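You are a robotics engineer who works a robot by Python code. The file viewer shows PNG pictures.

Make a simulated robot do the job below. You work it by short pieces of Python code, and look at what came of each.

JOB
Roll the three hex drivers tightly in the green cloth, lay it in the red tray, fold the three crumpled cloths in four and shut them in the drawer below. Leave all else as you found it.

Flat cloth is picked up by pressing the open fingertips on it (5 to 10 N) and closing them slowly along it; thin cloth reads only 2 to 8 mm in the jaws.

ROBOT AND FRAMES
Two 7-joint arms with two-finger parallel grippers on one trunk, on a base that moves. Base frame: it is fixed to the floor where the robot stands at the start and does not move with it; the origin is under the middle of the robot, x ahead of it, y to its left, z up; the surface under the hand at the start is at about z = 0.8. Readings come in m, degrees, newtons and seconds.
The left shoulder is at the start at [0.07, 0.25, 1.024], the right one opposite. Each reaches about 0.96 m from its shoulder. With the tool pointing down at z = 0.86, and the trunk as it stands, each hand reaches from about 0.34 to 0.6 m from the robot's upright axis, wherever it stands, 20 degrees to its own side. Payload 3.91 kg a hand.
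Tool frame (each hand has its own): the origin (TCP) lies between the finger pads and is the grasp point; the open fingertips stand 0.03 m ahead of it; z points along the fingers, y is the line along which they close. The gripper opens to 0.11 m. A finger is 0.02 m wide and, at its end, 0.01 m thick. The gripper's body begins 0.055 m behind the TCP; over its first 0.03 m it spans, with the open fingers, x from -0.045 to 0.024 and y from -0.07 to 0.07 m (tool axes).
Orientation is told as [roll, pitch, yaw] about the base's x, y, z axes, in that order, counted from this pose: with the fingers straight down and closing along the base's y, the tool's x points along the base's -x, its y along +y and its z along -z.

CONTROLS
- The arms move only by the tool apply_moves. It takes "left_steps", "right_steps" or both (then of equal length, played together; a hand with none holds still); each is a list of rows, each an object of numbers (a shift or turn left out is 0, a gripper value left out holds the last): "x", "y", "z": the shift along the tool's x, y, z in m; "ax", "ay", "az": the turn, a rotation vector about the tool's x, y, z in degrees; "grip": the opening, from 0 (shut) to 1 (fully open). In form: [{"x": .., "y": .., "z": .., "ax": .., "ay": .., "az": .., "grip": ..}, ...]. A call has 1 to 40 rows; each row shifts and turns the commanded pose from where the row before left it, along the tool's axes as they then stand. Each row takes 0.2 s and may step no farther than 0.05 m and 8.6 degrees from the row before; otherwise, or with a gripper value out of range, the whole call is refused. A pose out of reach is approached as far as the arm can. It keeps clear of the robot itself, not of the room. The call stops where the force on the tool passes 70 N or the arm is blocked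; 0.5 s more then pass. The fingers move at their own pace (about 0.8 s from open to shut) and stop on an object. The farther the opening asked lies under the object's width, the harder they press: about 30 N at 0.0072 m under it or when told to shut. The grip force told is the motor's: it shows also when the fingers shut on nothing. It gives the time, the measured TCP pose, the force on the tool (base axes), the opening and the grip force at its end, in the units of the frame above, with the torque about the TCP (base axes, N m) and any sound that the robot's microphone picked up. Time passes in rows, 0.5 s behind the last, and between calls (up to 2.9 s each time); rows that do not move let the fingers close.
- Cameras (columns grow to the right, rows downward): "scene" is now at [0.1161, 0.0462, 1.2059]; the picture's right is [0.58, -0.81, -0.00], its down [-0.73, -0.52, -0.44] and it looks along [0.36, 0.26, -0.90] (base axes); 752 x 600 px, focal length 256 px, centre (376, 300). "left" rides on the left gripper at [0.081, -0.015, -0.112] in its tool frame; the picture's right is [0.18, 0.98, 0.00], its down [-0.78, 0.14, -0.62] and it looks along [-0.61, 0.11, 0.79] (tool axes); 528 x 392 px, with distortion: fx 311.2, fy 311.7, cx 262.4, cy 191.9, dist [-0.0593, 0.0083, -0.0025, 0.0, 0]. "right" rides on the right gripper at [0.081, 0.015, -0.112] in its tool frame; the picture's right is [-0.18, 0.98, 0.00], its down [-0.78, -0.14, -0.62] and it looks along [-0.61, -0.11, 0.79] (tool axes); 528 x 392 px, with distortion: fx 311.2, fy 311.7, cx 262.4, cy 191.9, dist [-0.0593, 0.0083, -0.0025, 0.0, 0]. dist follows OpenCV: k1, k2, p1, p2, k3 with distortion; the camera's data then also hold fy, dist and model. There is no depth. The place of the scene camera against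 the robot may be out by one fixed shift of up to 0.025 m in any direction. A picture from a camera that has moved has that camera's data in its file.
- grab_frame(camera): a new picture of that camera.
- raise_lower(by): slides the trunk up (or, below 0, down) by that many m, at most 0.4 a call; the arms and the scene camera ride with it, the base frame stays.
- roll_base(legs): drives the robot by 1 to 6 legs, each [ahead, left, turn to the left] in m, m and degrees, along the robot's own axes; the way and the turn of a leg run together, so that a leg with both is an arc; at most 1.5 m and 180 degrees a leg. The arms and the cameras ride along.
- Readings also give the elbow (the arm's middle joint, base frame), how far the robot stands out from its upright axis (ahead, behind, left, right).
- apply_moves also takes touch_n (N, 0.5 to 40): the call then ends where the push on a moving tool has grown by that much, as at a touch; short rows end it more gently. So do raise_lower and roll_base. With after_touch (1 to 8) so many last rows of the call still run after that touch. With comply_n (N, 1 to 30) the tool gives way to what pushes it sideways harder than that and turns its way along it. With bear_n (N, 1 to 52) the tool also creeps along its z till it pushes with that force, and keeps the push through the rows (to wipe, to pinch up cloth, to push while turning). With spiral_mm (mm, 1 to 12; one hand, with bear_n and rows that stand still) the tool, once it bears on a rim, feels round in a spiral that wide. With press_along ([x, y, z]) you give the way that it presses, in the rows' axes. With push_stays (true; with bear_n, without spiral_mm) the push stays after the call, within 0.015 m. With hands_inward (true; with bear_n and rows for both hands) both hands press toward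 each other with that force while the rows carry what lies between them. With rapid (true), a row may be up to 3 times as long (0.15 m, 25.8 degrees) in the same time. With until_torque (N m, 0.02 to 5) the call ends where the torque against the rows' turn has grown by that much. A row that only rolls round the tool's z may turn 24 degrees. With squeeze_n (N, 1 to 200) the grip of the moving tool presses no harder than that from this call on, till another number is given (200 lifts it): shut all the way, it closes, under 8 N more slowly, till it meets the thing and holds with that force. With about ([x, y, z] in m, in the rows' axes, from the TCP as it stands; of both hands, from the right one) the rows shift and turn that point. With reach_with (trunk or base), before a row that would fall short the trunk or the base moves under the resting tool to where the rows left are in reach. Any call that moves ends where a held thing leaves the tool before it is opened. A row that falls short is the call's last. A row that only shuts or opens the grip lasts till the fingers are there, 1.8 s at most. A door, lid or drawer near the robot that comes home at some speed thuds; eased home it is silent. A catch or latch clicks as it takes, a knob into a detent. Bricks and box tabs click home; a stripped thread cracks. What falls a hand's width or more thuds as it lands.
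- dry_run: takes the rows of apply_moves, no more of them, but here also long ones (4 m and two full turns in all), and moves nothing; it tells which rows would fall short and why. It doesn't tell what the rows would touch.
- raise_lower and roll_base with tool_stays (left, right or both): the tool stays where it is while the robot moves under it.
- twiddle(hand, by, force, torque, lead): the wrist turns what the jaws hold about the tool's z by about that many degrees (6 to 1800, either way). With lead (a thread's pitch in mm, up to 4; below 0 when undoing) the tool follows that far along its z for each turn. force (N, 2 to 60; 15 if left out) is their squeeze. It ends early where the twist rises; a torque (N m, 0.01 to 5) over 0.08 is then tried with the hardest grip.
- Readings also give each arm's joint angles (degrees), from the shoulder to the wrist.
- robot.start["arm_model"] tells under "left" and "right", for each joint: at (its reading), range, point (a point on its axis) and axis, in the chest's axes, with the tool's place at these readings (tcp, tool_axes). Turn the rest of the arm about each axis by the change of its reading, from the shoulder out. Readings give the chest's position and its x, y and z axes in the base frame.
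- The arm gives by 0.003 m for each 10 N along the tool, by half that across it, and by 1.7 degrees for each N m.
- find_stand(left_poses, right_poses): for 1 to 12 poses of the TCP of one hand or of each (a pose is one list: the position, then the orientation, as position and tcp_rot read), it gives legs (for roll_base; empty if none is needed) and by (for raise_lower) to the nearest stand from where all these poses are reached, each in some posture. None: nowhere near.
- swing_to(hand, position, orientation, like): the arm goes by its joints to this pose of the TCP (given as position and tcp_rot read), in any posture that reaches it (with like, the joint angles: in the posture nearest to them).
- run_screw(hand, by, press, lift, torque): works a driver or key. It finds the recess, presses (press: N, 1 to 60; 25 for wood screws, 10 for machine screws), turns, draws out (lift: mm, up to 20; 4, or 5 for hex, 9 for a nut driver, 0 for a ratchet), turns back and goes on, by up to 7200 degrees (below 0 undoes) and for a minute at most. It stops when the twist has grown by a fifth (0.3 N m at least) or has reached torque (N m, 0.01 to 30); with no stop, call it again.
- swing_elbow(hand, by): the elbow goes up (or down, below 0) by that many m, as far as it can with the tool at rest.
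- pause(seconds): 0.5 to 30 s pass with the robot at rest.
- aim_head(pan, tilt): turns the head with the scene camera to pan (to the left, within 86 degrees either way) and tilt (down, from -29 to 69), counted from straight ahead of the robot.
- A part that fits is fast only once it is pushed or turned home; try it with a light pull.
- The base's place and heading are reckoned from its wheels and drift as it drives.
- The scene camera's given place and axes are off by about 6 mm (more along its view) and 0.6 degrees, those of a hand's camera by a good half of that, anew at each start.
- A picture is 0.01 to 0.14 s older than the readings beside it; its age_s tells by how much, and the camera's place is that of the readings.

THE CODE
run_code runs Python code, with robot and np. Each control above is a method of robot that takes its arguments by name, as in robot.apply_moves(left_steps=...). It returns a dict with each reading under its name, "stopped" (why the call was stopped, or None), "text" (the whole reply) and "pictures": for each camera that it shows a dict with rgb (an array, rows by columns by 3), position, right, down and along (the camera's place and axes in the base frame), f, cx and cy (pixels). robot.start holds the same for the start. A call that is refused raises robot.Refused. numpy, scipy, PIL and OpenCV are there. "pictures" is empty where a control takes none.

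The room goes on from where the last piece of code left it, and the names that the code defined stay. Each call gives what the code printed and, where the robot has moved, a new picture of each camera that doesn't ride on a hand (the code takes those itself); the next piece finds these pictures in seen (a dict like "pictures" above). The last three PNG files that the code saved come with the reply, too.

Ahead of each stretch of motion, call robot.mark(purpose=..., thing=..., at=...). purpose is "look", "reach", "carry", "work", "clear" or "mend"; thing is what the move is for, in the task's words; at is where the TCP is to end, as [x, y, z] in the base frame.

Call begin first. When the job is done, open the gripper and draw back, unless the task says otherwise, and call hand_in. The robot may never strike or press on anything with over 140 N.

Request:
begin()

```text
The code runs in /workdir/runs/start0.
clock: 0.0
left_position: [0.3455, 0.3596, 0.8529]
left_tcp_rot: [-0.2, 0.2, -0.4]
left_contact_force: [0.0, 0.0, 0.0]
left_moment: [0.0, 0.0, 0.0]
left_opening: 0.1101
left_grasp_force: 0.1
left_joint angles: [18.6, 72.4, -6.6, 141.3, 89.2, -110.8, 54.7]
left_elbow: [0.1279, 0.631, 0.9131]
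right_position: [0.5548, 0.0282, 0.8497]
right_tcp_rot: [-0.2, 0.3, 0.5]
right_contact_force: [0.0, 0.0, 0.0]
right_moment: [0.0, 0.0, 0.0]
right_opening: 0.1101
right_grasp_force: 0.0
right_joint angles: [85.1, 14.1, -81.3, 93.6, 85.8, -98.0, 78.3]
right_elbow: [0.4622, -0.3289, 0.993]
trunk travel left (down, up): [-0.459, 0.481]
robot x, y, heading: [-0.003, 0.0008, -0.1]
stands out: [0.6, 0.29, 0.72, 0.4]
chest position: [0.0037, 0.0015, 1.0233]
chest axes: [[1.0, 0.0, -0.0033], [0.0, 1.0, -0.0015], [0.0033, 0.0015, 1.0]]
head pan, tilt: [35.5, 63.5]
at 0 s; pictures: scene
```

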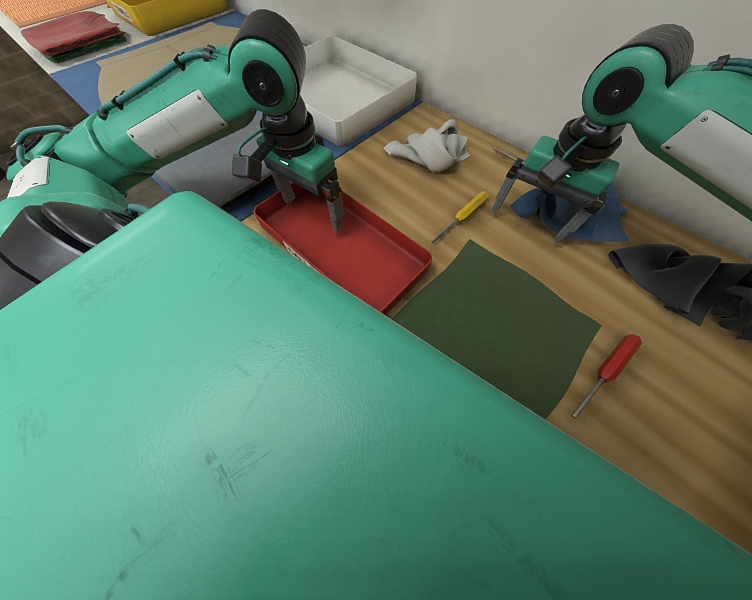

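```python
import numpy as np, cv2, json
from PIL import Image
print(robot.start.keys())
for k,v in robot.start.items():
    if k not in ('pictures','text'):
        print(k, v)
print([m for m in dir(robot) if not m.startswith('_')])
p=robot.start['pictures']['scene']
print({k:v for k,v in p.items() if k!='rgb'})
for c in ['left','right']:
    r=robot.grab_frame(camera=c)
    q=r['pictures'][c]
    print({k:v for k,v in q.items() if k!='rgb'})
    Image.fromarray(q['rgb']).resize((1056,784),Image.LANCZOS).save(f'{c}.png')
Image.fromarray(p['rgb']).resize((1504,1200),Image.LANCZOS).save('scene.png')
```

```text
dict_keys(['stopped', 'text', 'clock', 'left_position', 'left_tcp_rot', 'left_contact_force', 'left_moment', 'left_opening', 'left_grasp_force', 'left_joint angles', 'left_elbow', 'right_position', 'right_tcp_rot', 'right_contact_force', 'right_moment', 'right_opening', 'right_grasp_force', 'right_joint angles', 'right_elbow', 'trunk travel left (down, up)', 'robot x, y, heading', 'stands out', 'chest position', 'chest axes', 'head pan, tilt', 'pictures', 'arm_model'])
stopped None
clock 0.0
left_position [0.3455, 0.3596, 0.8529]
left_tcp_rot [-0.2, 0.2, -0.4]
left_contact_force [0.0, 0.0, 0.0]
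left_moment [0.0, 0.0, 0.0]
left_opening 0.1101
left_grasp_force 0.1
left_joint angles [18.6, 72.4, -6.6, 141.3, 89.2, -110.8, 54.7]
left_elbow [0.1279, 0.631, 0.9131]
right_position [0.5548, 0.0282, 0.8497]
right_tcp_rot [-0.2, 0.3, 0.5]
right_contact_force [0.0, 0.0, 0.0]
right_moment [0.0, 0.0, 0.0]
right_opening 0.1101
right_grasp_force 0.0
right_joint angles [85.1, 14.1, -81.3, 93.6, 85.8, -98.0, 78.3]
right_elbow [0.4622, -0.3289, 0.993]
trunk travel left (down, up) [-0.459, 0.481]
robot x, y, heading [-0.003, 0.0008, -0.1]
stands out [0.6, 0.29, 0.72, 0.4]
chest position [0.0037, 0.0015, 1.0233]
chest axes [[1.0, 0.0, -0.0033], [0.0, 1.0, -0.0015], [0.0033, 0.0015, 1.0]]
head pan, tilt [35.5, 63.5]
arm_model {'left': {'at': [18.57, 72.41, -6.64, 141.31, 89.2, -110.79, 54.7], 'range': [[-66.0, 170.0], [-23.0, 147.0], [-147.0, 147.0], [2.0, 144.0], [-164.0, 164.0], [-115.0, 115.0], [-172.0, 172.0]], 'point': [[0.0666, 0.1729, 0.0008], [0.0666, 0.2485, 0.0009], [0.0783, 0.3629, -0.0332], [0.125, 0.6292, -0.1087], [0.2047, 0.5498, -0.0667], [0.3392, 0.357, 0.0231], [0.3394, 0.357, -0.0319]], 'axis': [[0.0, -1.0, -0.0015], [0.9469, -0.0005, 0.3216], [-0.0972, -0.9536, 0.2848], [0.1949, -0.2988, -0.9342], [-0.5343, 0.7664, -0.3567], [-0.8197, -0.5728, -0.0028], [-0.0033, -0.0001, 1.0]], 'slides': [False, False, False, False, False, False, False], 'tcp': [0.3398, 0.357, -0.1669], 'tool_axes': [[-1.0, 0.0062, -0.0033], [0.0062, 1.0, 0.0001], [0.0033, 0.0001, -1.0]]}, 'right': {'at': [85.11, 14.13, -81.28, 93.57, 85.8, -97.95, 78.32], 'range': [[-66.0, 170.0], [-23.0, 147.0], [-147.0, 147.0], [2.0, 144.0], [-164.0, 164.0], [-115.0, 115.0], [-172.0, 172.0]], 'point': [[0.0666, -0.1759, 0.0003], [0.0666, -0.2515, 0.0002], [0.1826, -0.2808, -0.0094], [0.4583, -0.33, -0.0291],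 [0.5006, -0.2186, -0.0143], [0.549, 0.0259, 0.0203], [0.5491, 0.0258, -0.0347]], 'axis': [[0.0, -1.0, -0.0015], [-0.082, 0.0015, -0.9966], [0.9665, -0.244, -0.0799], [0.0442, -0.1485, 0.9879], [0.1922, 0.9717, 0.1375], [0.981, -0.1942, 0.0011], [0.0009, -0.001, -1.0]], 'slides': [False, False, False, False, False, False, False], 'tcp': [0.5492, 0.0257, -0.1697], 'tool_axes': [[-1.0, -0.0083, -0.0009], [-0.0083, 1.0, -0.001], [0.0009, -0.001, -1.0]]}}
['Refused', 'start']
{'position': array([0.1161, 0.0462, 1.2059]), 'right': array([ 5.807e-01, -8.141e-01, -7.000e-04]), 'down': array([-0.7301, -0.5205, -0.4428]), 'along': array([ 0.3601,  0.2576, -0.8966]), 'f': 255.6, 'cx': 376.0, 'cy': 300.0, 'age_s': 0.089}
{'position': array([0.264 , 0.3461, 0.9653]), 'right': array([-0.1719,  0.9851, -0.0023]), 'down': array([0.7782, 0.1372, 0.6129]), 'along': array([ 0.6041,  0.1035, -0.7902]), 'f': 311.2, 'cx': 262.4, 'cy': 191.9, 'fy': 311.7, 'dist': array([-0.0593,  0.0083, -0.0025,  0.    ,  0.    ]), 'model': 'radial', 'age_s': 0.072}
{'position': array([0.473 , 0.0439, 0.9616]), 'right': array([ 0.1702,  0.9854, -0.0049]), 'down': array([ 0.7798, -0.1316,  0.612 ]), 'along': array([ 0.6023, -0.1079, -0.7908]), 'f': 311.2, 'cx': 262.4, 'cy': 191.9, 'fy': 311.7, 'dist': array([-0.0593,  0.0083, -0.0025,  0.    ,  0.    ]), 'model': 'radial', 'age_s': 0.082}
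at 0 s; pictures: left.png, right.png, scene.png
```

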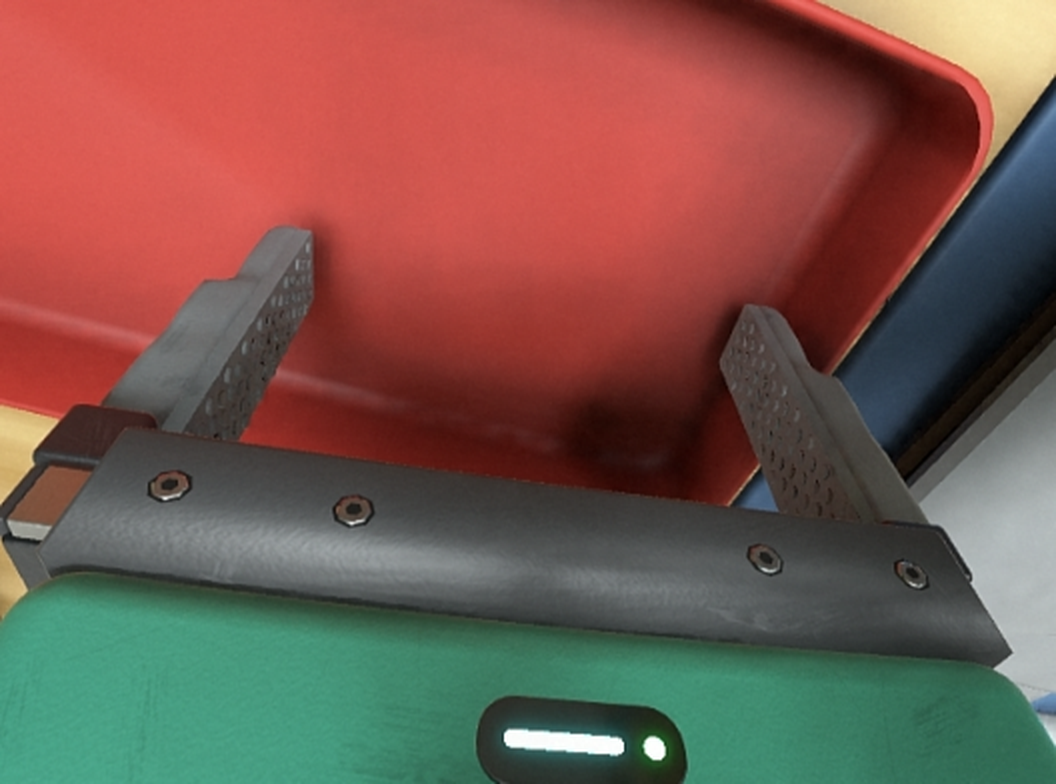

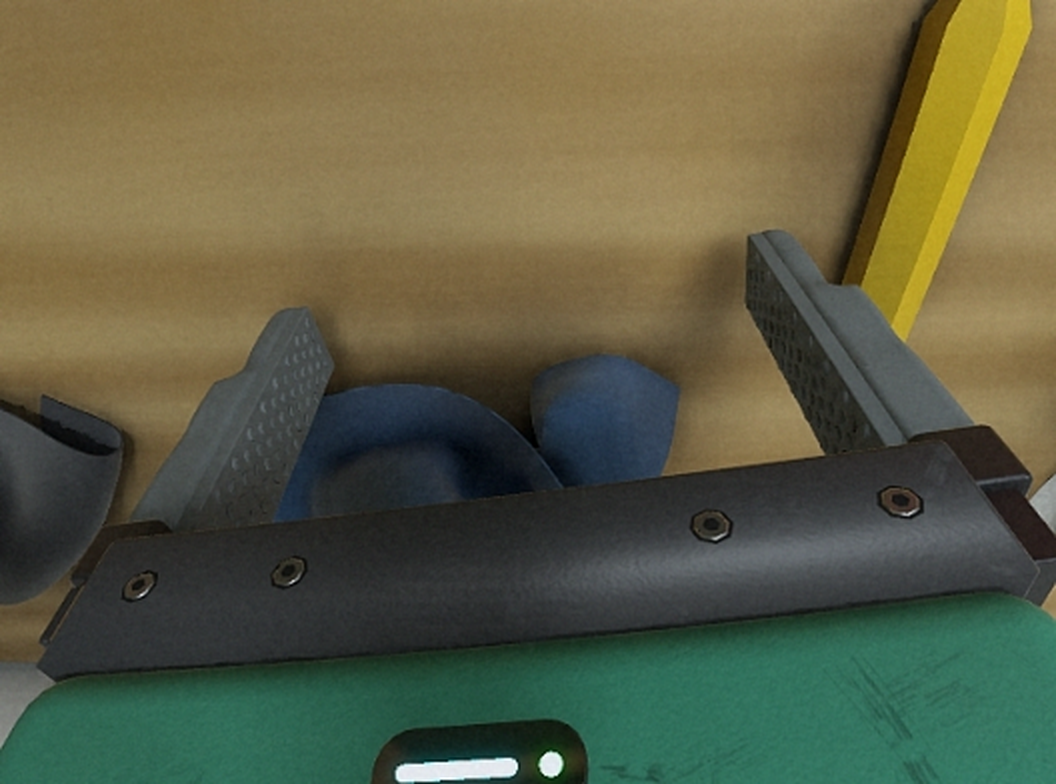

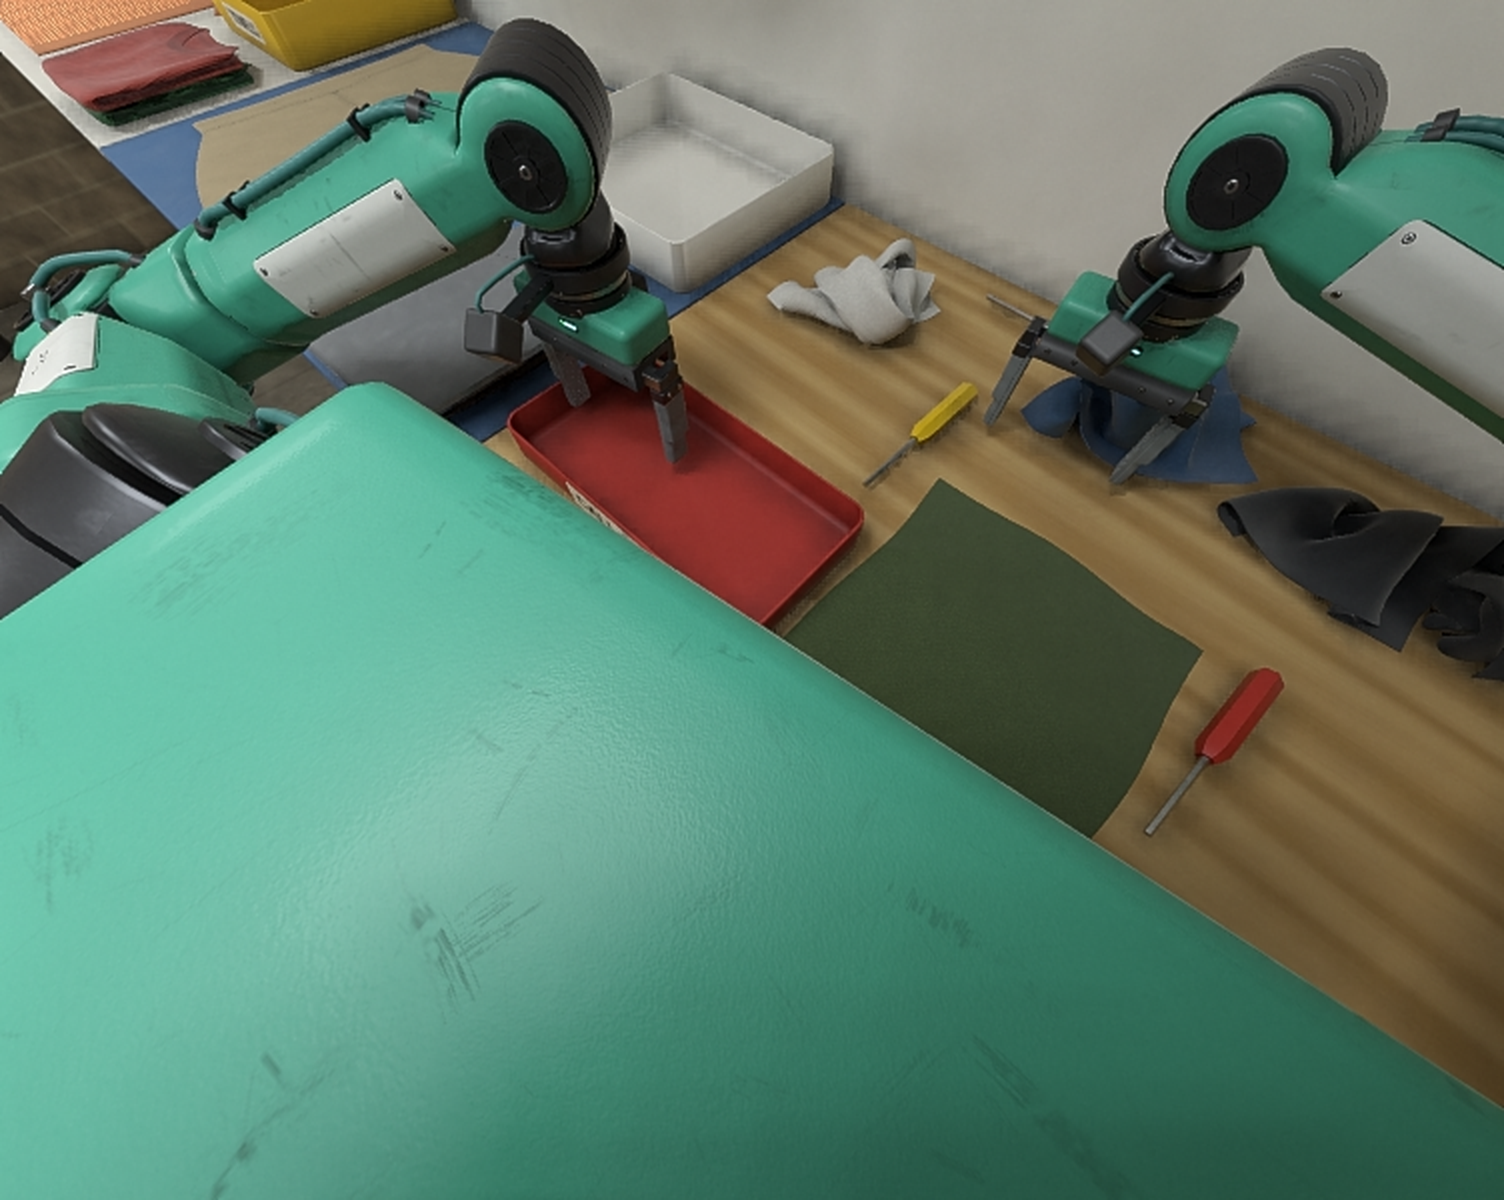

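```python
from scipy.spatial.transform import Rotation as Rot
from PIL import ImageDraw
R0=np.array([[-1,0,0],[0,1,0],[0,0,-1.]])
def rpy2R(rpy):
    return Rot.from_euler('xyz',rpy,degrees=True).as_matrix()@R0
def R2rpy(R):
    return Rot.from_matrix(R@R0.T).as_euler('xyz',degrees=True)
def ray(p,u,v):
    if 'dist' in p:
        K=np.array([[p['f'],0,p['cx']],[0,p['fy'],p['cy']],[0,0,1]])
        a=cv2.undistortPoints(np.array([[[u,v]]],float),K,np.array(p['dist']))[0,0]
    else:
        a=[(u-p['cx'])/p['f'],(v-p['cy'])/p['f']]
    return np.array(p['along'])+a[0]*np.array(p['right'])+a[1]*np.array(p['down'])
def px2w(p,u,v,z=0.8):
    d=ray(p,u,v); o=np.array(p['position'])
    return o+d*(z-o[2])/d[2]
def w2px(p,P):
    P=np.asarray(P,float); d=P-np.array(p['position'])
    zc=d@np.array(p['along']); x=d@np.array(p['right'])/zc; y=d@np.array(p['down'])/zc
    if 'dist' in p:
        k1,k2,p1,p2,k3=p['dist']; r2=x*x+y*y; s=1+k1*r2+k2*r2**2+k3*r2**3
        xd=x*s+2*p1*x*y+p2*(r2+2*x*x); yd=y*s+p1*(r2+2*y*y)+2*p2*x*y
        u=p['cx']+p['f']*xd; v=p['cy']+p['fy']*yd
    else:
        u=p['cx']+p['f']*x; v=p['cy']+p['f']*y
    u=np.where(zc>0.01,u,-1e4); v=np.where(zc>0.01,v,-1e4)
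    return np.stack([u,v],-1)
def topdown(p,xr=(0.15,0.8),yr=(-0.6,0.6),z=0.8,s=1200,name='top.png',grid=0.05,gamma=1.0,marks=None):
    H=int((xr[1]-xr[0])*s); W=int((yr[1]-yr[0])*s)
    X=xr[1]-(np.arange(H)+.5)/s; Y=yr[1]-(np.arange(W)+.5)/s
    P=np.stack([np.repeat(X[:,None],W,1),np.repeat(Y[None],H,0),np.full((H,W),z)],-1)
    uv=w2px(p,P).astype(np.float32)
    im=cv2.remap(p['rgb'],uv[...,0],uv[...,1],cv2.INTER_CUBIC)
    if gamma!=1: im=(255*(im/255.)**gamma).astype(np.uint8)
    raw=im.copy()
    if name:
        I=Image.fromarray(im); D=ImageDraw.Draw(I,'RGBA')
        if grid:
            for x in np.arange(np.ceil(xr[0]/grid)*grid,xr[1],grid):
                r=(xr[1]-x)*s; D.line([0,r,W,r],fill=(255,255,255,60)); D.text((2,r-11),f'{x:.2f}',fill=(0,255,255,255))
            for y in np.arange(np.ceil(yr[0]/grid)*grid,yr[1],grid):
                c=(yr[1]-y)*s; D.line([c,0,c,H],fill=(255,255,255,60)); D.text((c+2,2),f'{y:.2f}',fill=(0,255,255,255))
        if marks:
            for m in marks:
                r=(xr[1]-m[0])*s; c=(yr[1]-m[1])*s; D.ellipse([c-4,r-4,c+4,r+4],outline=(255,0,255,255),width=2)
        I.save(name)
    return raw
def show(p,name,k=2,crop=None,gamma=1.0,flip=False):
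    im=p['rgb']
    if gamma!=1: im=(255*(im/255.)**gamma).astype(np.uint8)
    I=Image.fromarray(im)
    if crop: I=I.crop(crop)
    I=I.resize((int(I.width*k),int(I.height*k)),Image.LANCZOS)
    if flip: I=I.rotate(180)
    I.save(name)
def grab(c):
    return robot.grab_frame(camera=c)['pictures'][c]
p_start=robot.start['pictures']['scene']
robot.mark(purpose='look',thing='the bench with drivers and cloths',at=[0.5548,0.0282,0.8497])
r=robot.aim_head(pan=-10,tilt=50)
print(r['text'])
p0=grab('scene')
show(p0,'scene.png')
topdown(p0,xr=(0.15,0.8),yr=(-0.8,0.6),s=1000)
```

```text
clock: 1.5
left_position: [0.3458, 0.3597, 0.8528]
left_tcp_rot: [-0.2, 0.2, -0.4]
left_contact_force: [0.0, -0.1, 0.0]
left_moment: [0.02, 0.0, 0.0]
left_opening: 0.1101
left_grasp_force: 0.1
left_joint angles: [18.6, 72.4, -6.6, 141.2, 89.3, -110.8, 54.6]
left_elbow: [0.1279, 0.631, 0.9131]
right_position: [0.5549, 0.0285, 0.8499]
right_tcp_rot: [-0.3, 0.4, 0.5]
right_contact_force: [-0.1, -0.1, 0.1]
right_moment: [0.01, -0.01, 0.0]
right_opening: 0.1101
right_grasp_force: 0.2
right_joint angles: [85.1, 14.0, -81.3, 93.5, 85.8, -98.0, 78.3]
right_elbow: [0.462, -0.3279, 0.993]
trunk travel left (down, up): [-0.459, 0.481]
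robot x, y, heading: [-0.003, 0.0008, -0.1]
stands out: [0.6, 0.29, 0.72, 0.4]
chest position: [0.0037, 0.0014, 1.0233]
chest axes: [[1.0, 0.0, -0.0033], [0.0, 1.0, -0.0015], [0.0033, 0.0015, 1.0]]
head pan, tilt: [-9.9, 50.0]
at 2 s; pictures: scene, scene.png, top.png
```

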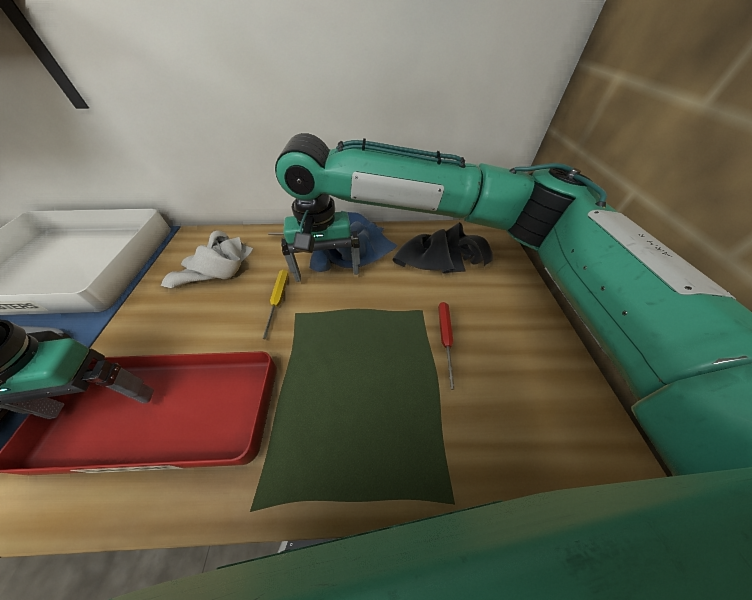

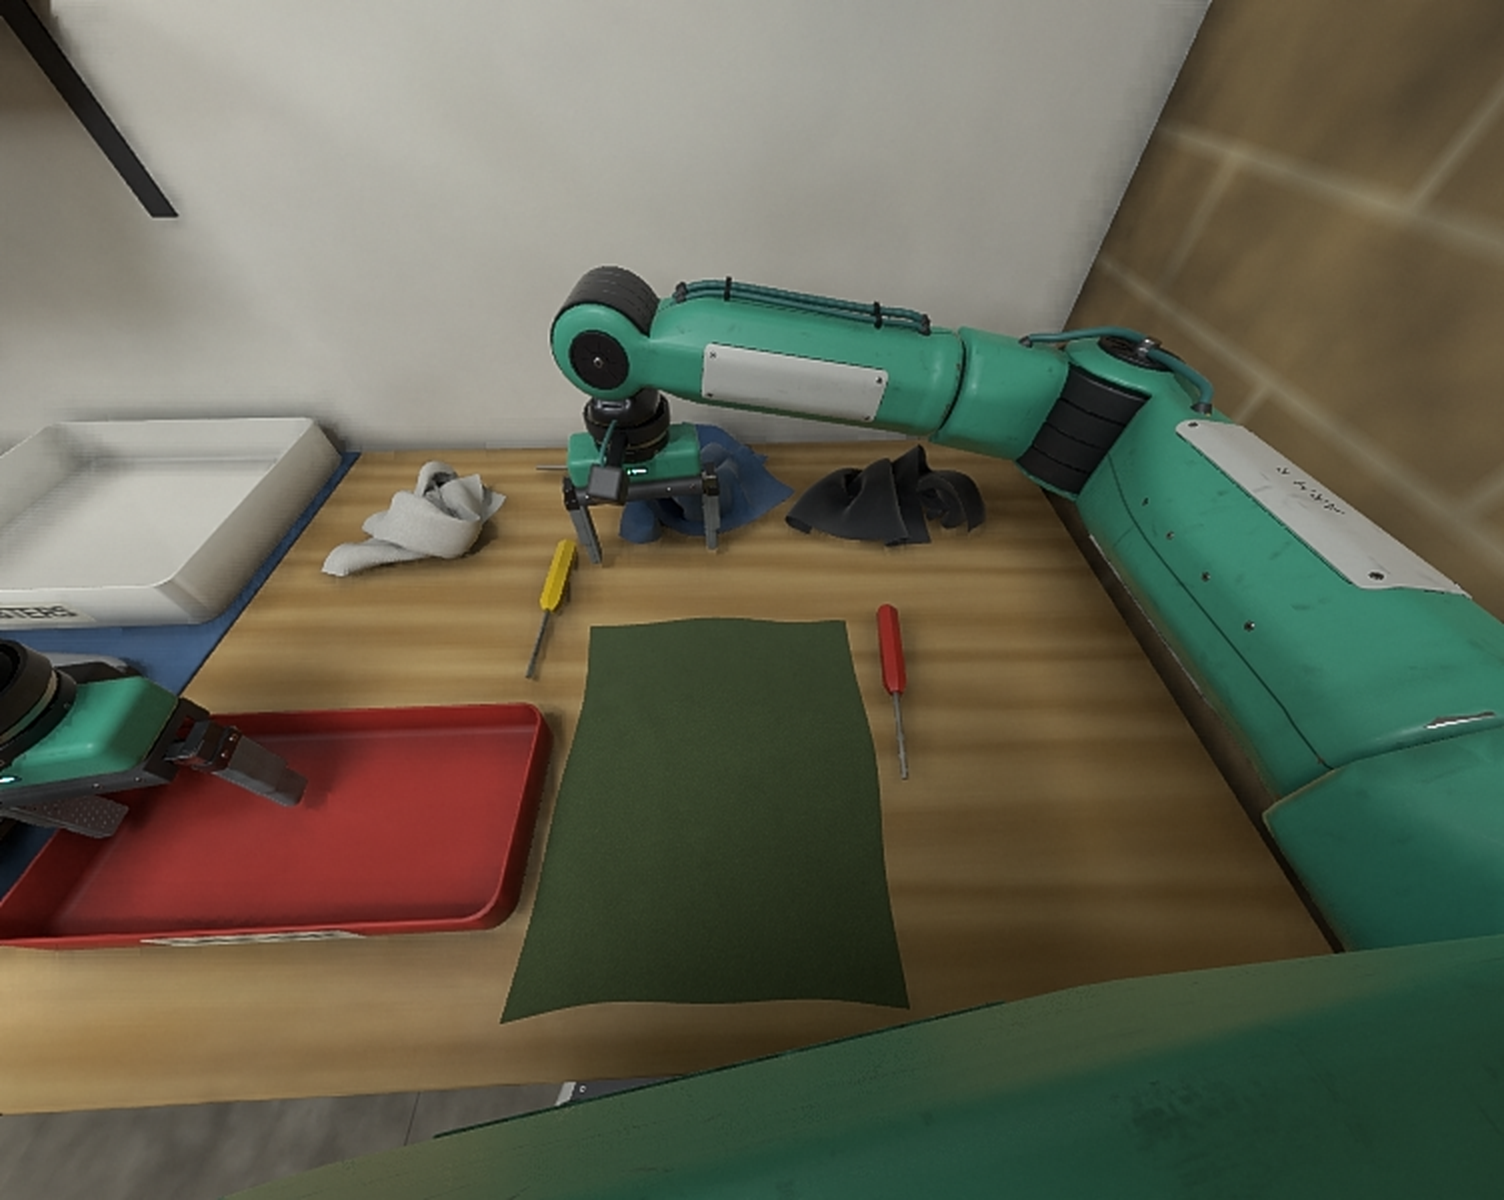

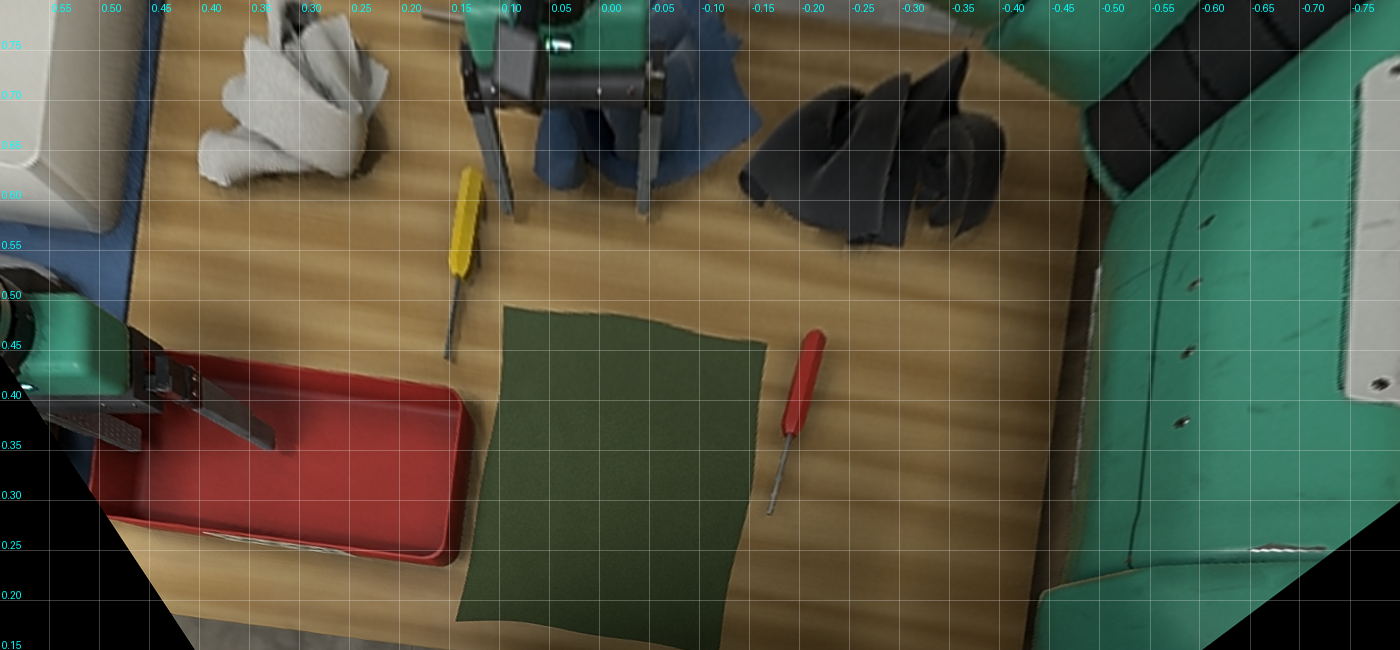

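```python
# average several frames for less noise
def grabavg(c,n=4):
    ps=[grab(c) for _ in range(n)]
    q=dict(ps[-1]); q['rgb']=np.mean([a['rgb'].astype(float) for a in ps],0).round().astype(np.uint8)
    return q
p0=grabavg('scene')
print({k:v for k,v in p0.items() if k!='rgb'})
show(p0,'a.png',k=4,crop=(140,190,520,350),gamma=0.8)
show(p_start,'b.png',k=4,crop=(370,90,752,350),gamma=0.8)
def tri(obs):
    A=np.zeros((3,3)); b=np.zeros(3)
    for p,u,v in obs:
        d=ray(p,u,v); d/=np.linalg.norm(d); M=np.eye(3)-np.outer(d,d); A+=M; b+=M@np.array(p['position'])
    X=np.linalg.solve(A,b)
    return X,[ (w2px(p,X)-[u,v]).round(1) for p,u,v in obs]
for nm,(u,v) in dict(gFL=(295.5,313.5),gFR=(423,310),gNL=(250,511.5),gNR=(454.5,504),edgeL=(0,556),edgeM=(290,540),backL=(180,226),backR=(460,220),right1=(530,250),right2=(668,475)).items():
    print(nm,px2w(p0,u,v).round(3))
for nm,(u,v) in dict(gFL=(470,239),gFR=(601,325.5)).items():
    print(nm,px2w(p_start,u,v).round(3))
for nm in ['left','right']:
    P=np.array(r[nm+'_position']); R=rpy2R(r[nm+'_tcp_rot'])
    for s in (1,-1):
        t=P+R@[0,s*0.06,0.03]; print(nm,s,w2px(p0,t).round(1),w2px(p_start,t).round(1))
```

```text
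{'position': array([ 0.1494, -0.0147,  1.2264]), 'right': array([-0.1711, -0.9852,  0.002 ]), 'down': array([-0.7572,  0.1302, -0.6401]), 'along': array([ 0.6304, -0.1111, -0.7683]), 'f': 255.6, 'cx': 376.0, 'cy': 300.0, 'age_s': 0.09}
gFL [0.492 0.095 0.8  ]
gFR [ 0.456 -0.169  0.8  ]
gNL [0.178 0.144 0.8  ]
gNR [ 0.141 -0.118  0.8  ]
edgeL [0.187 0.429 0.8  ]
edgeM [0.142 0.092 0.8  ]
backL [0.865 0.428 0.8  ]
backR [ 0.759 -0.372  0.8  ]
right1 [ 0.598 -0.5    0.8  ]
right2 [ 0.12  -0.421  0.8  ]
gFL [0.5   0.088 0.8  ]
gFR [ 0.46  -0.174  0.8  ]
left 1 [ 69.9 410. ] [292.8 205.8]
left -1 [155.4 396.7] [338.  232.5]
right 1 [297.2 285. ] [485.4 215.3]
right -1 [352.  277.8] [544.3 242.3]
at 2 s; pictures: a.png, b.png
```

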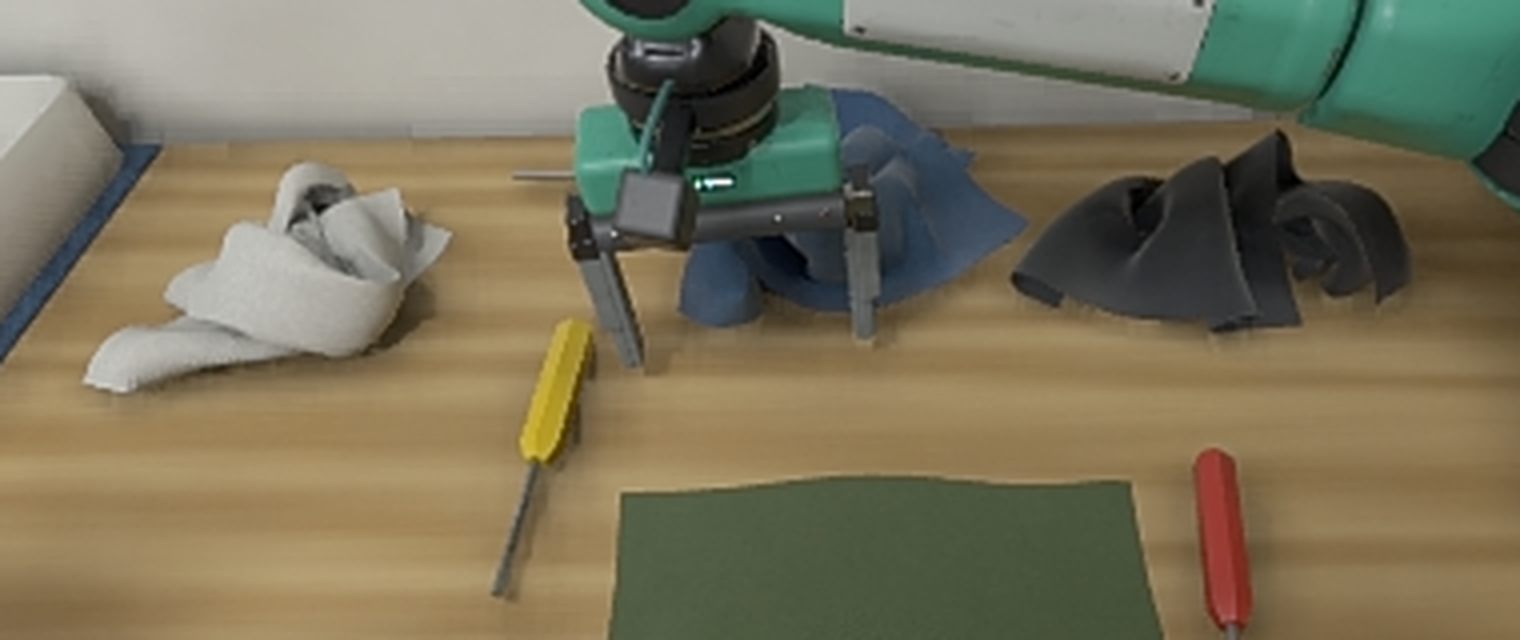

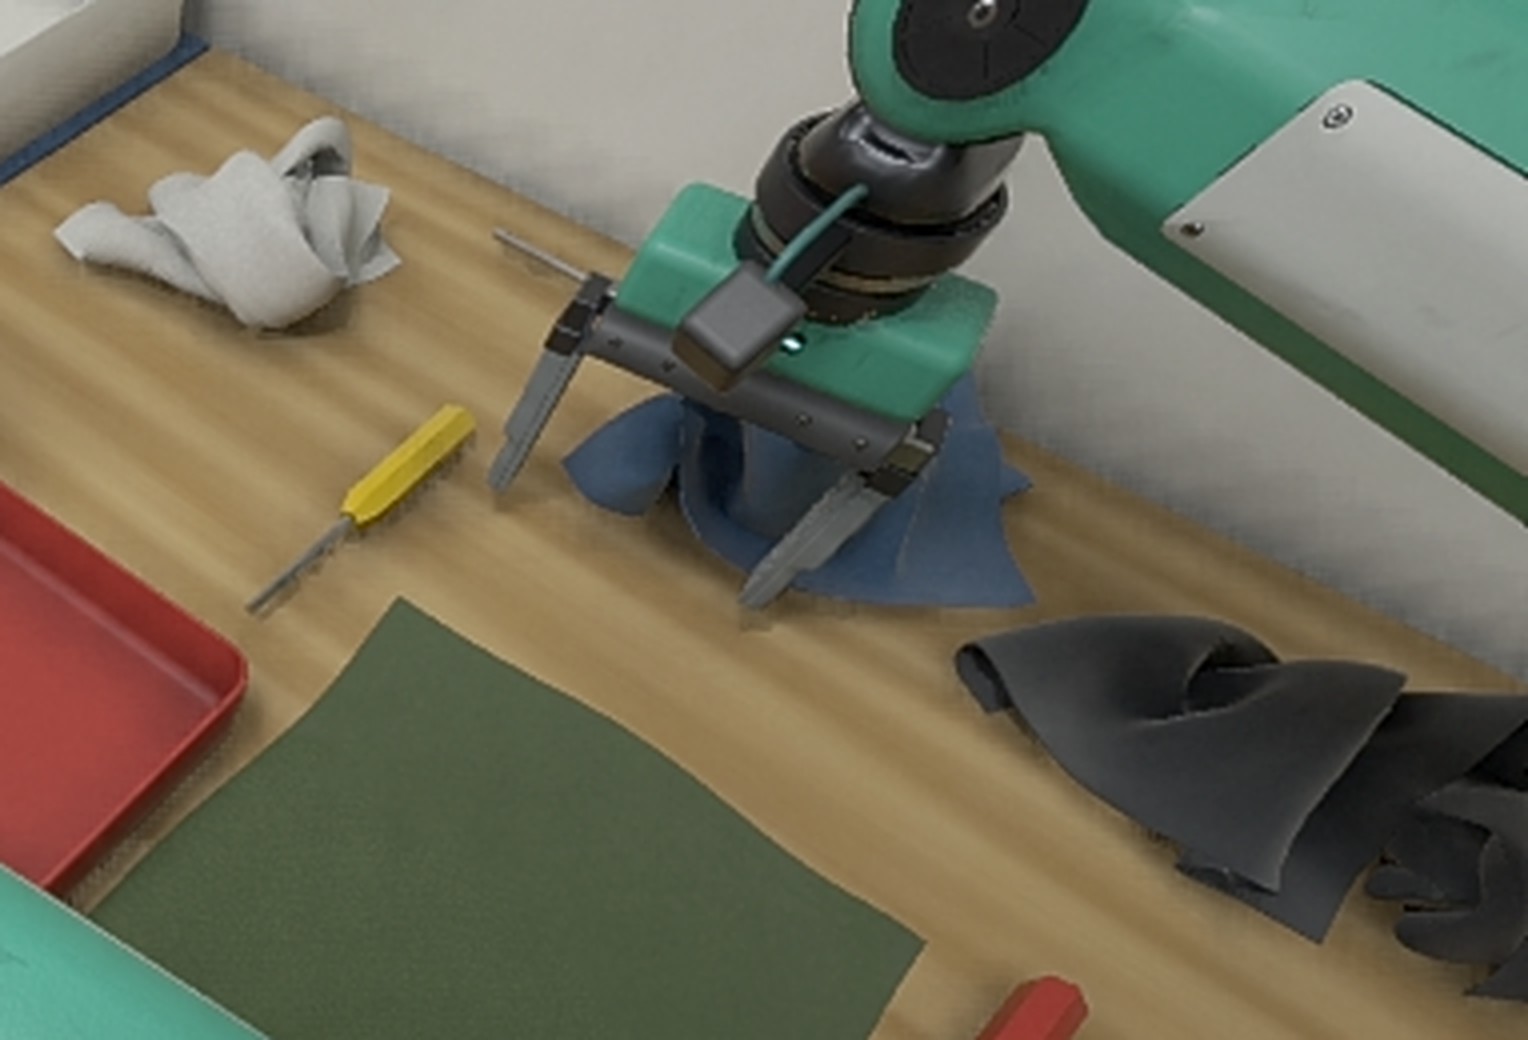

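```python
def tiles(items,name,half=20,k=10,gamma=0.8):
    ims=[]
    for p,(u,v) in items:
        u0=int(round(u))-half; v0=int(round(v))-half
        im=(255*(p['rgb']/255.)**gamma).astype(np.uint8)
        I=Image.fromarray(im).crop((u0,v0,u0+2*half,v0+2*half)).resize((2*half*k,2*half*k),Image.BICUBIC)
        D=ImageDraw.Draw(I,'RGBA')
        for a in range(u0,u0+2*half):
            if a%10==0: D.line([(a-u0+.5)*k,0,(a-u0+.5)*k,I.height],fill=(255,255,255,70)); D.text(((a-u0+.5)*k+2,2),str(a),fill=(0,255,255,255))
        for a in range(v0,v0+2*half):
            if a%10==0: D.line([0,(a-v0+.5)*k,I.width,(a-v0+.5)*k],fill=(255,255,255,70)); D.text((2,(a-v0+.5)*k+2),str(a),fill=(0,255,255,255))
        ims.append(I)
    n=len(ims); c=min(4,n); rr=(n+c-1)//c
    O=Image.new('RGB',(c*(2*half*k+4),rr*(2*half*k+4)))
    for i,I in enumerate(ims): O.paste(I,((i%c)*(2*half*k+4),(i//c)*(2*half*k+4)))
    O.save(name)
tiles([(p0,(58,408)),(p0,(148,395)),(p0,(298,277)),(p0,(356,272)),(p_start,(289,198)),(p_start,(338,227)),(p_start,(495,208)),(p_start,(559,238))],'a.png',half=18,k=10)
```

```text
at 2 s; pictures: a.png
```

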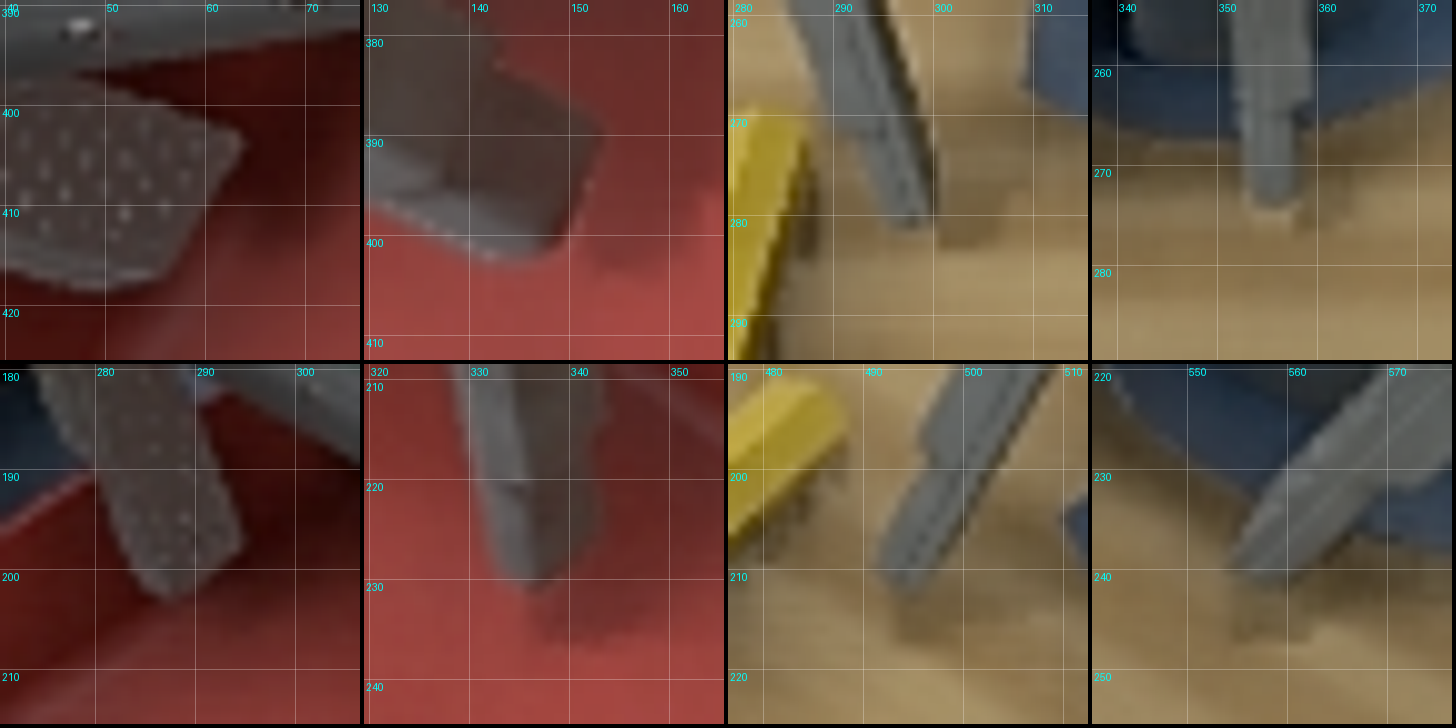

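```python
from scipy.optimize import least_squares
S0=robot.start
def toolpt(rd,h,q):
    return np.array(rd[h+'_position'])+rpy2R(rd[h+'_tcp_rot'])@np.array(q)
calobs=[(p0,toolpt(r,'left',[-.01,.055,.03]),(64,403.5)),(p0,toolpt(r,'left',[.01,.055,.03]),(55.5,417)),
(p0,toolpt(r,'left',[.01,-.055,.03]),(143.5,403)),(p0,toolpt(r,'right',[.01,.055,.03]),(299.5,281)),(p0,toolpt(r,'right',[.01,-.055,.03]),(353,274)),
(p_start,toolpt(S0,'left',[-.01,.055,.03]),(295,198)),(p_start,toolpt(S0,'left',[.01,.055,.03]),(288,203.5)),(p_start,toolpt(S0,'left',[.01,-.055,.03]),(335,231)),
(p_start,toolpt(S0,'right',[.01,.055,.03]),(494,212)),(p_start,toolpt(S0,'right',[.01,-.055,.03]),(554,240))]
def corr(p,c,head=0.0):
    q=dict(p); B=np.stack([p['right'],p['down'],p['along']],1)
    q['position']=np.array(p['position'])+Rot.from_euler('z',head,degrees=True).apply(c[:3])+B@c[3:6]
    B2=B@Rot.from_rotvec(np.radians(c[6:9])).as_matrix()
    q['right'],q['down'],q['along']=B2.T
    return q
def fitcal():
    def res(c):
        o=[(w2px(corr(p,c),P)-uv)/1.2 for p,P,uv in calobs]
        return np.concatenate(o+[c[:3]/0.014,c[3:6]/[0.004,0.004,0.007],c[6:9]/0.5])
    s=least_squares(res,np.zeros(9),x_scale=[.01]*6+[1]*3); return s
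s=fitcal(); CAL=s.x; print(CAL.round(4)); print((s.fun[:-9]*1.2).round(1))
c0=corr(p0,CAL); cs=corr(p_start,CAL)
for nm,(u,v) in dict(gFL=(295.5,313.5),gFR=(423,310),gNL=(250,511.5),gNR=(454.5,504),edgeL=(0,556),edgeM=(290,540),backL=(180,226),backR=(460,220),right1=(530,250),right2=(668,475),tip3=(268.5,234)).items():
    print(nm,px2w(c0,u,v).round(3))
for nm,(u,v) in dict(gFL=(470,239),gFR=(601,325.5)).items():
    print(nm,px2w(cs,u,v).round(3))
# back wall
A=px2w(c0,180,226);B=px2w(c0,460,220); t=(A-B)/np.linalg.norm(A-B); n=np.array([t[1],-t[0],0]); print('wall dir',np.degrees(np.arctan2(n[1],n[0])),n@A)
for uv in [(605,0),(532,165),(82,107)]:
    d=ray(c0,*uv); X=c0['position']+d*((A-c0['position'])@n)/(d@n); print(uv,X.round(3),'u,v',(X@n).round(3),(X@t).round(3))
topdown(c0,xr=(0.1,0.9),yr=(-0.6,0.6),s=1200)
```

```text
[ 4.000e-04  1.300e-02 -2.030e-02 -6.000e-04 -1.200e-03  7.900e-03
 -7.980e-02  4.742e-01  4.503e-01]
[ 0.5 -0.7  0.4  0.4 -1.4  0.1  0.8  0.3  0.2  0.1  0.7 -0.1  0.5  0.6
 -1.8 -1.   1.   1.2 -0.7 -0.8]
gFL [0.478 0.097 0.8  ]
gFR [ 0.441 -0.151  0.8  ]
gNL [0.184 0.146 0.8  ]
gNR [ 0.146 -0.1    0.8  ]
edgeL [0.195 0.413 0.8  ]
edgeM [0.15  0.098 0.8  ]
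backL [0.83  0.404 0.8  ]
backR [ 0.724 -0.345  0.8  ]
right1 [ 0.572 -0.463  0.8  ]
right2 [ 0.123 -0.385  0.8  ]
tip3 [0.751 0.169 0.8  ]
gFL [0.479 0.096 0.8  ]
gFR [ 0.441 -0.149  0.8  ]
wall dir -8.071468283414434 0.7649336804041997
(605, 0) [ 0.705 -0.474  1.194] u,v 0.765 -0.371
(532, 165) [ 0.705 -0.477  0.943] u,v 0.765 -0.373
(82, 107) [0.834 0.435 1.061] u,v 0.765 0.548
at 2 s; pictures: top.png
```

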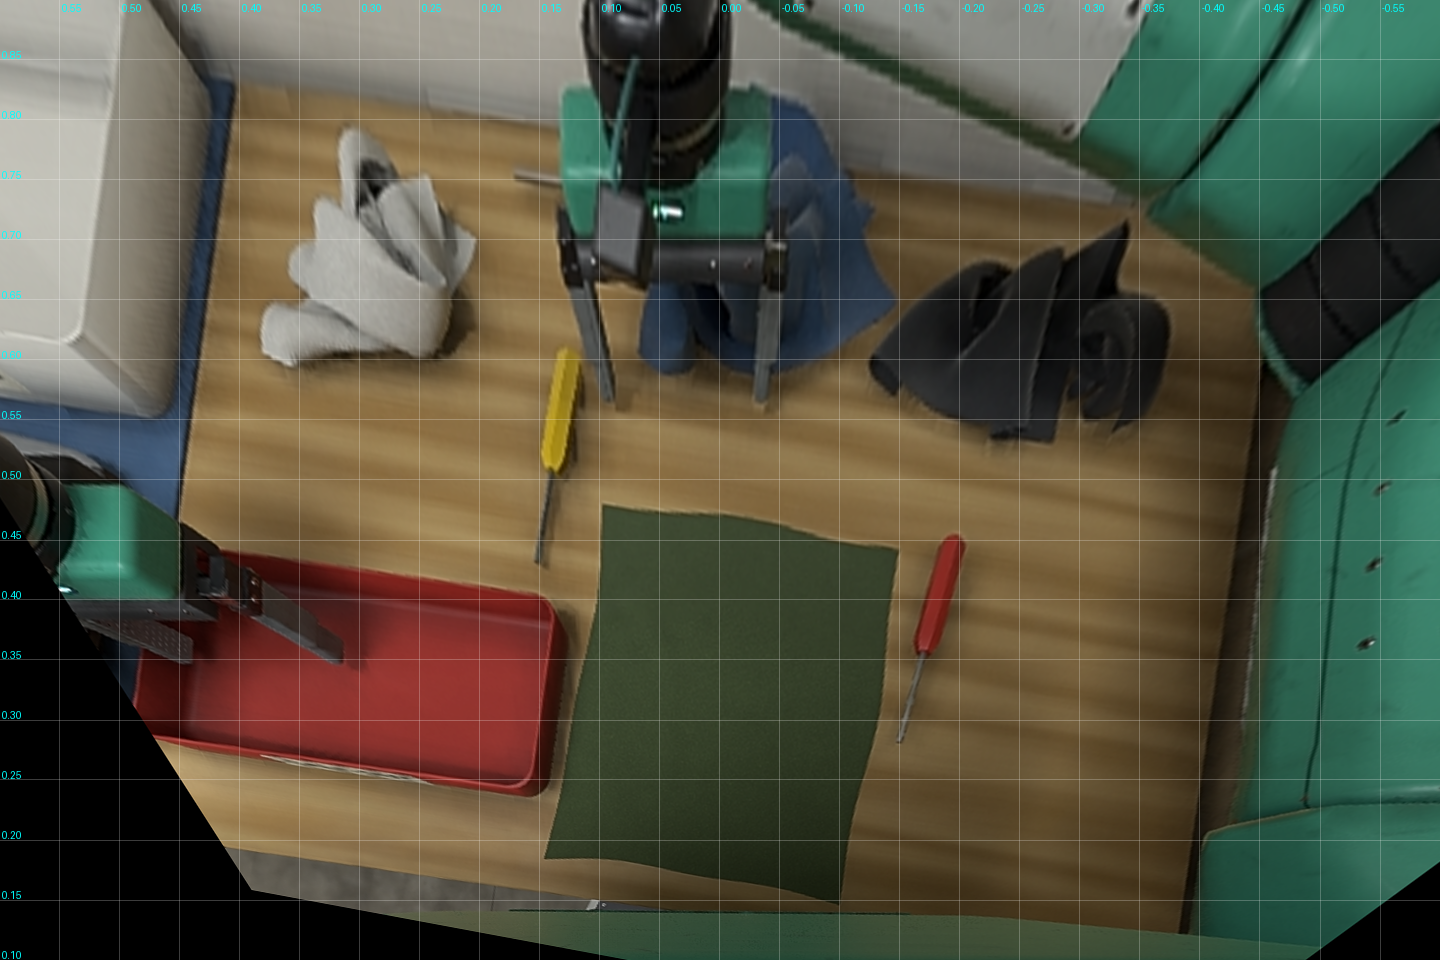

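```python
robot.mark(purpose='look',thing='the room above the bench',at=[0.5548,0.0282,0.8497])
r=robot.aim_head(pan=0,tilt=12)
p1=grabavg('scene',2); c1=corr(p1,CAL)
show(p1,'a.png',k=2)
d=robot.dry_run(right_steps=[{'z':-0.1}])
print(d)
```

```text
{'stopped': None, 'text': 'every row is in reach', 'every row is in reach': '', 'pictures': {}}
at 3 s; pictures: scene, a.png
```

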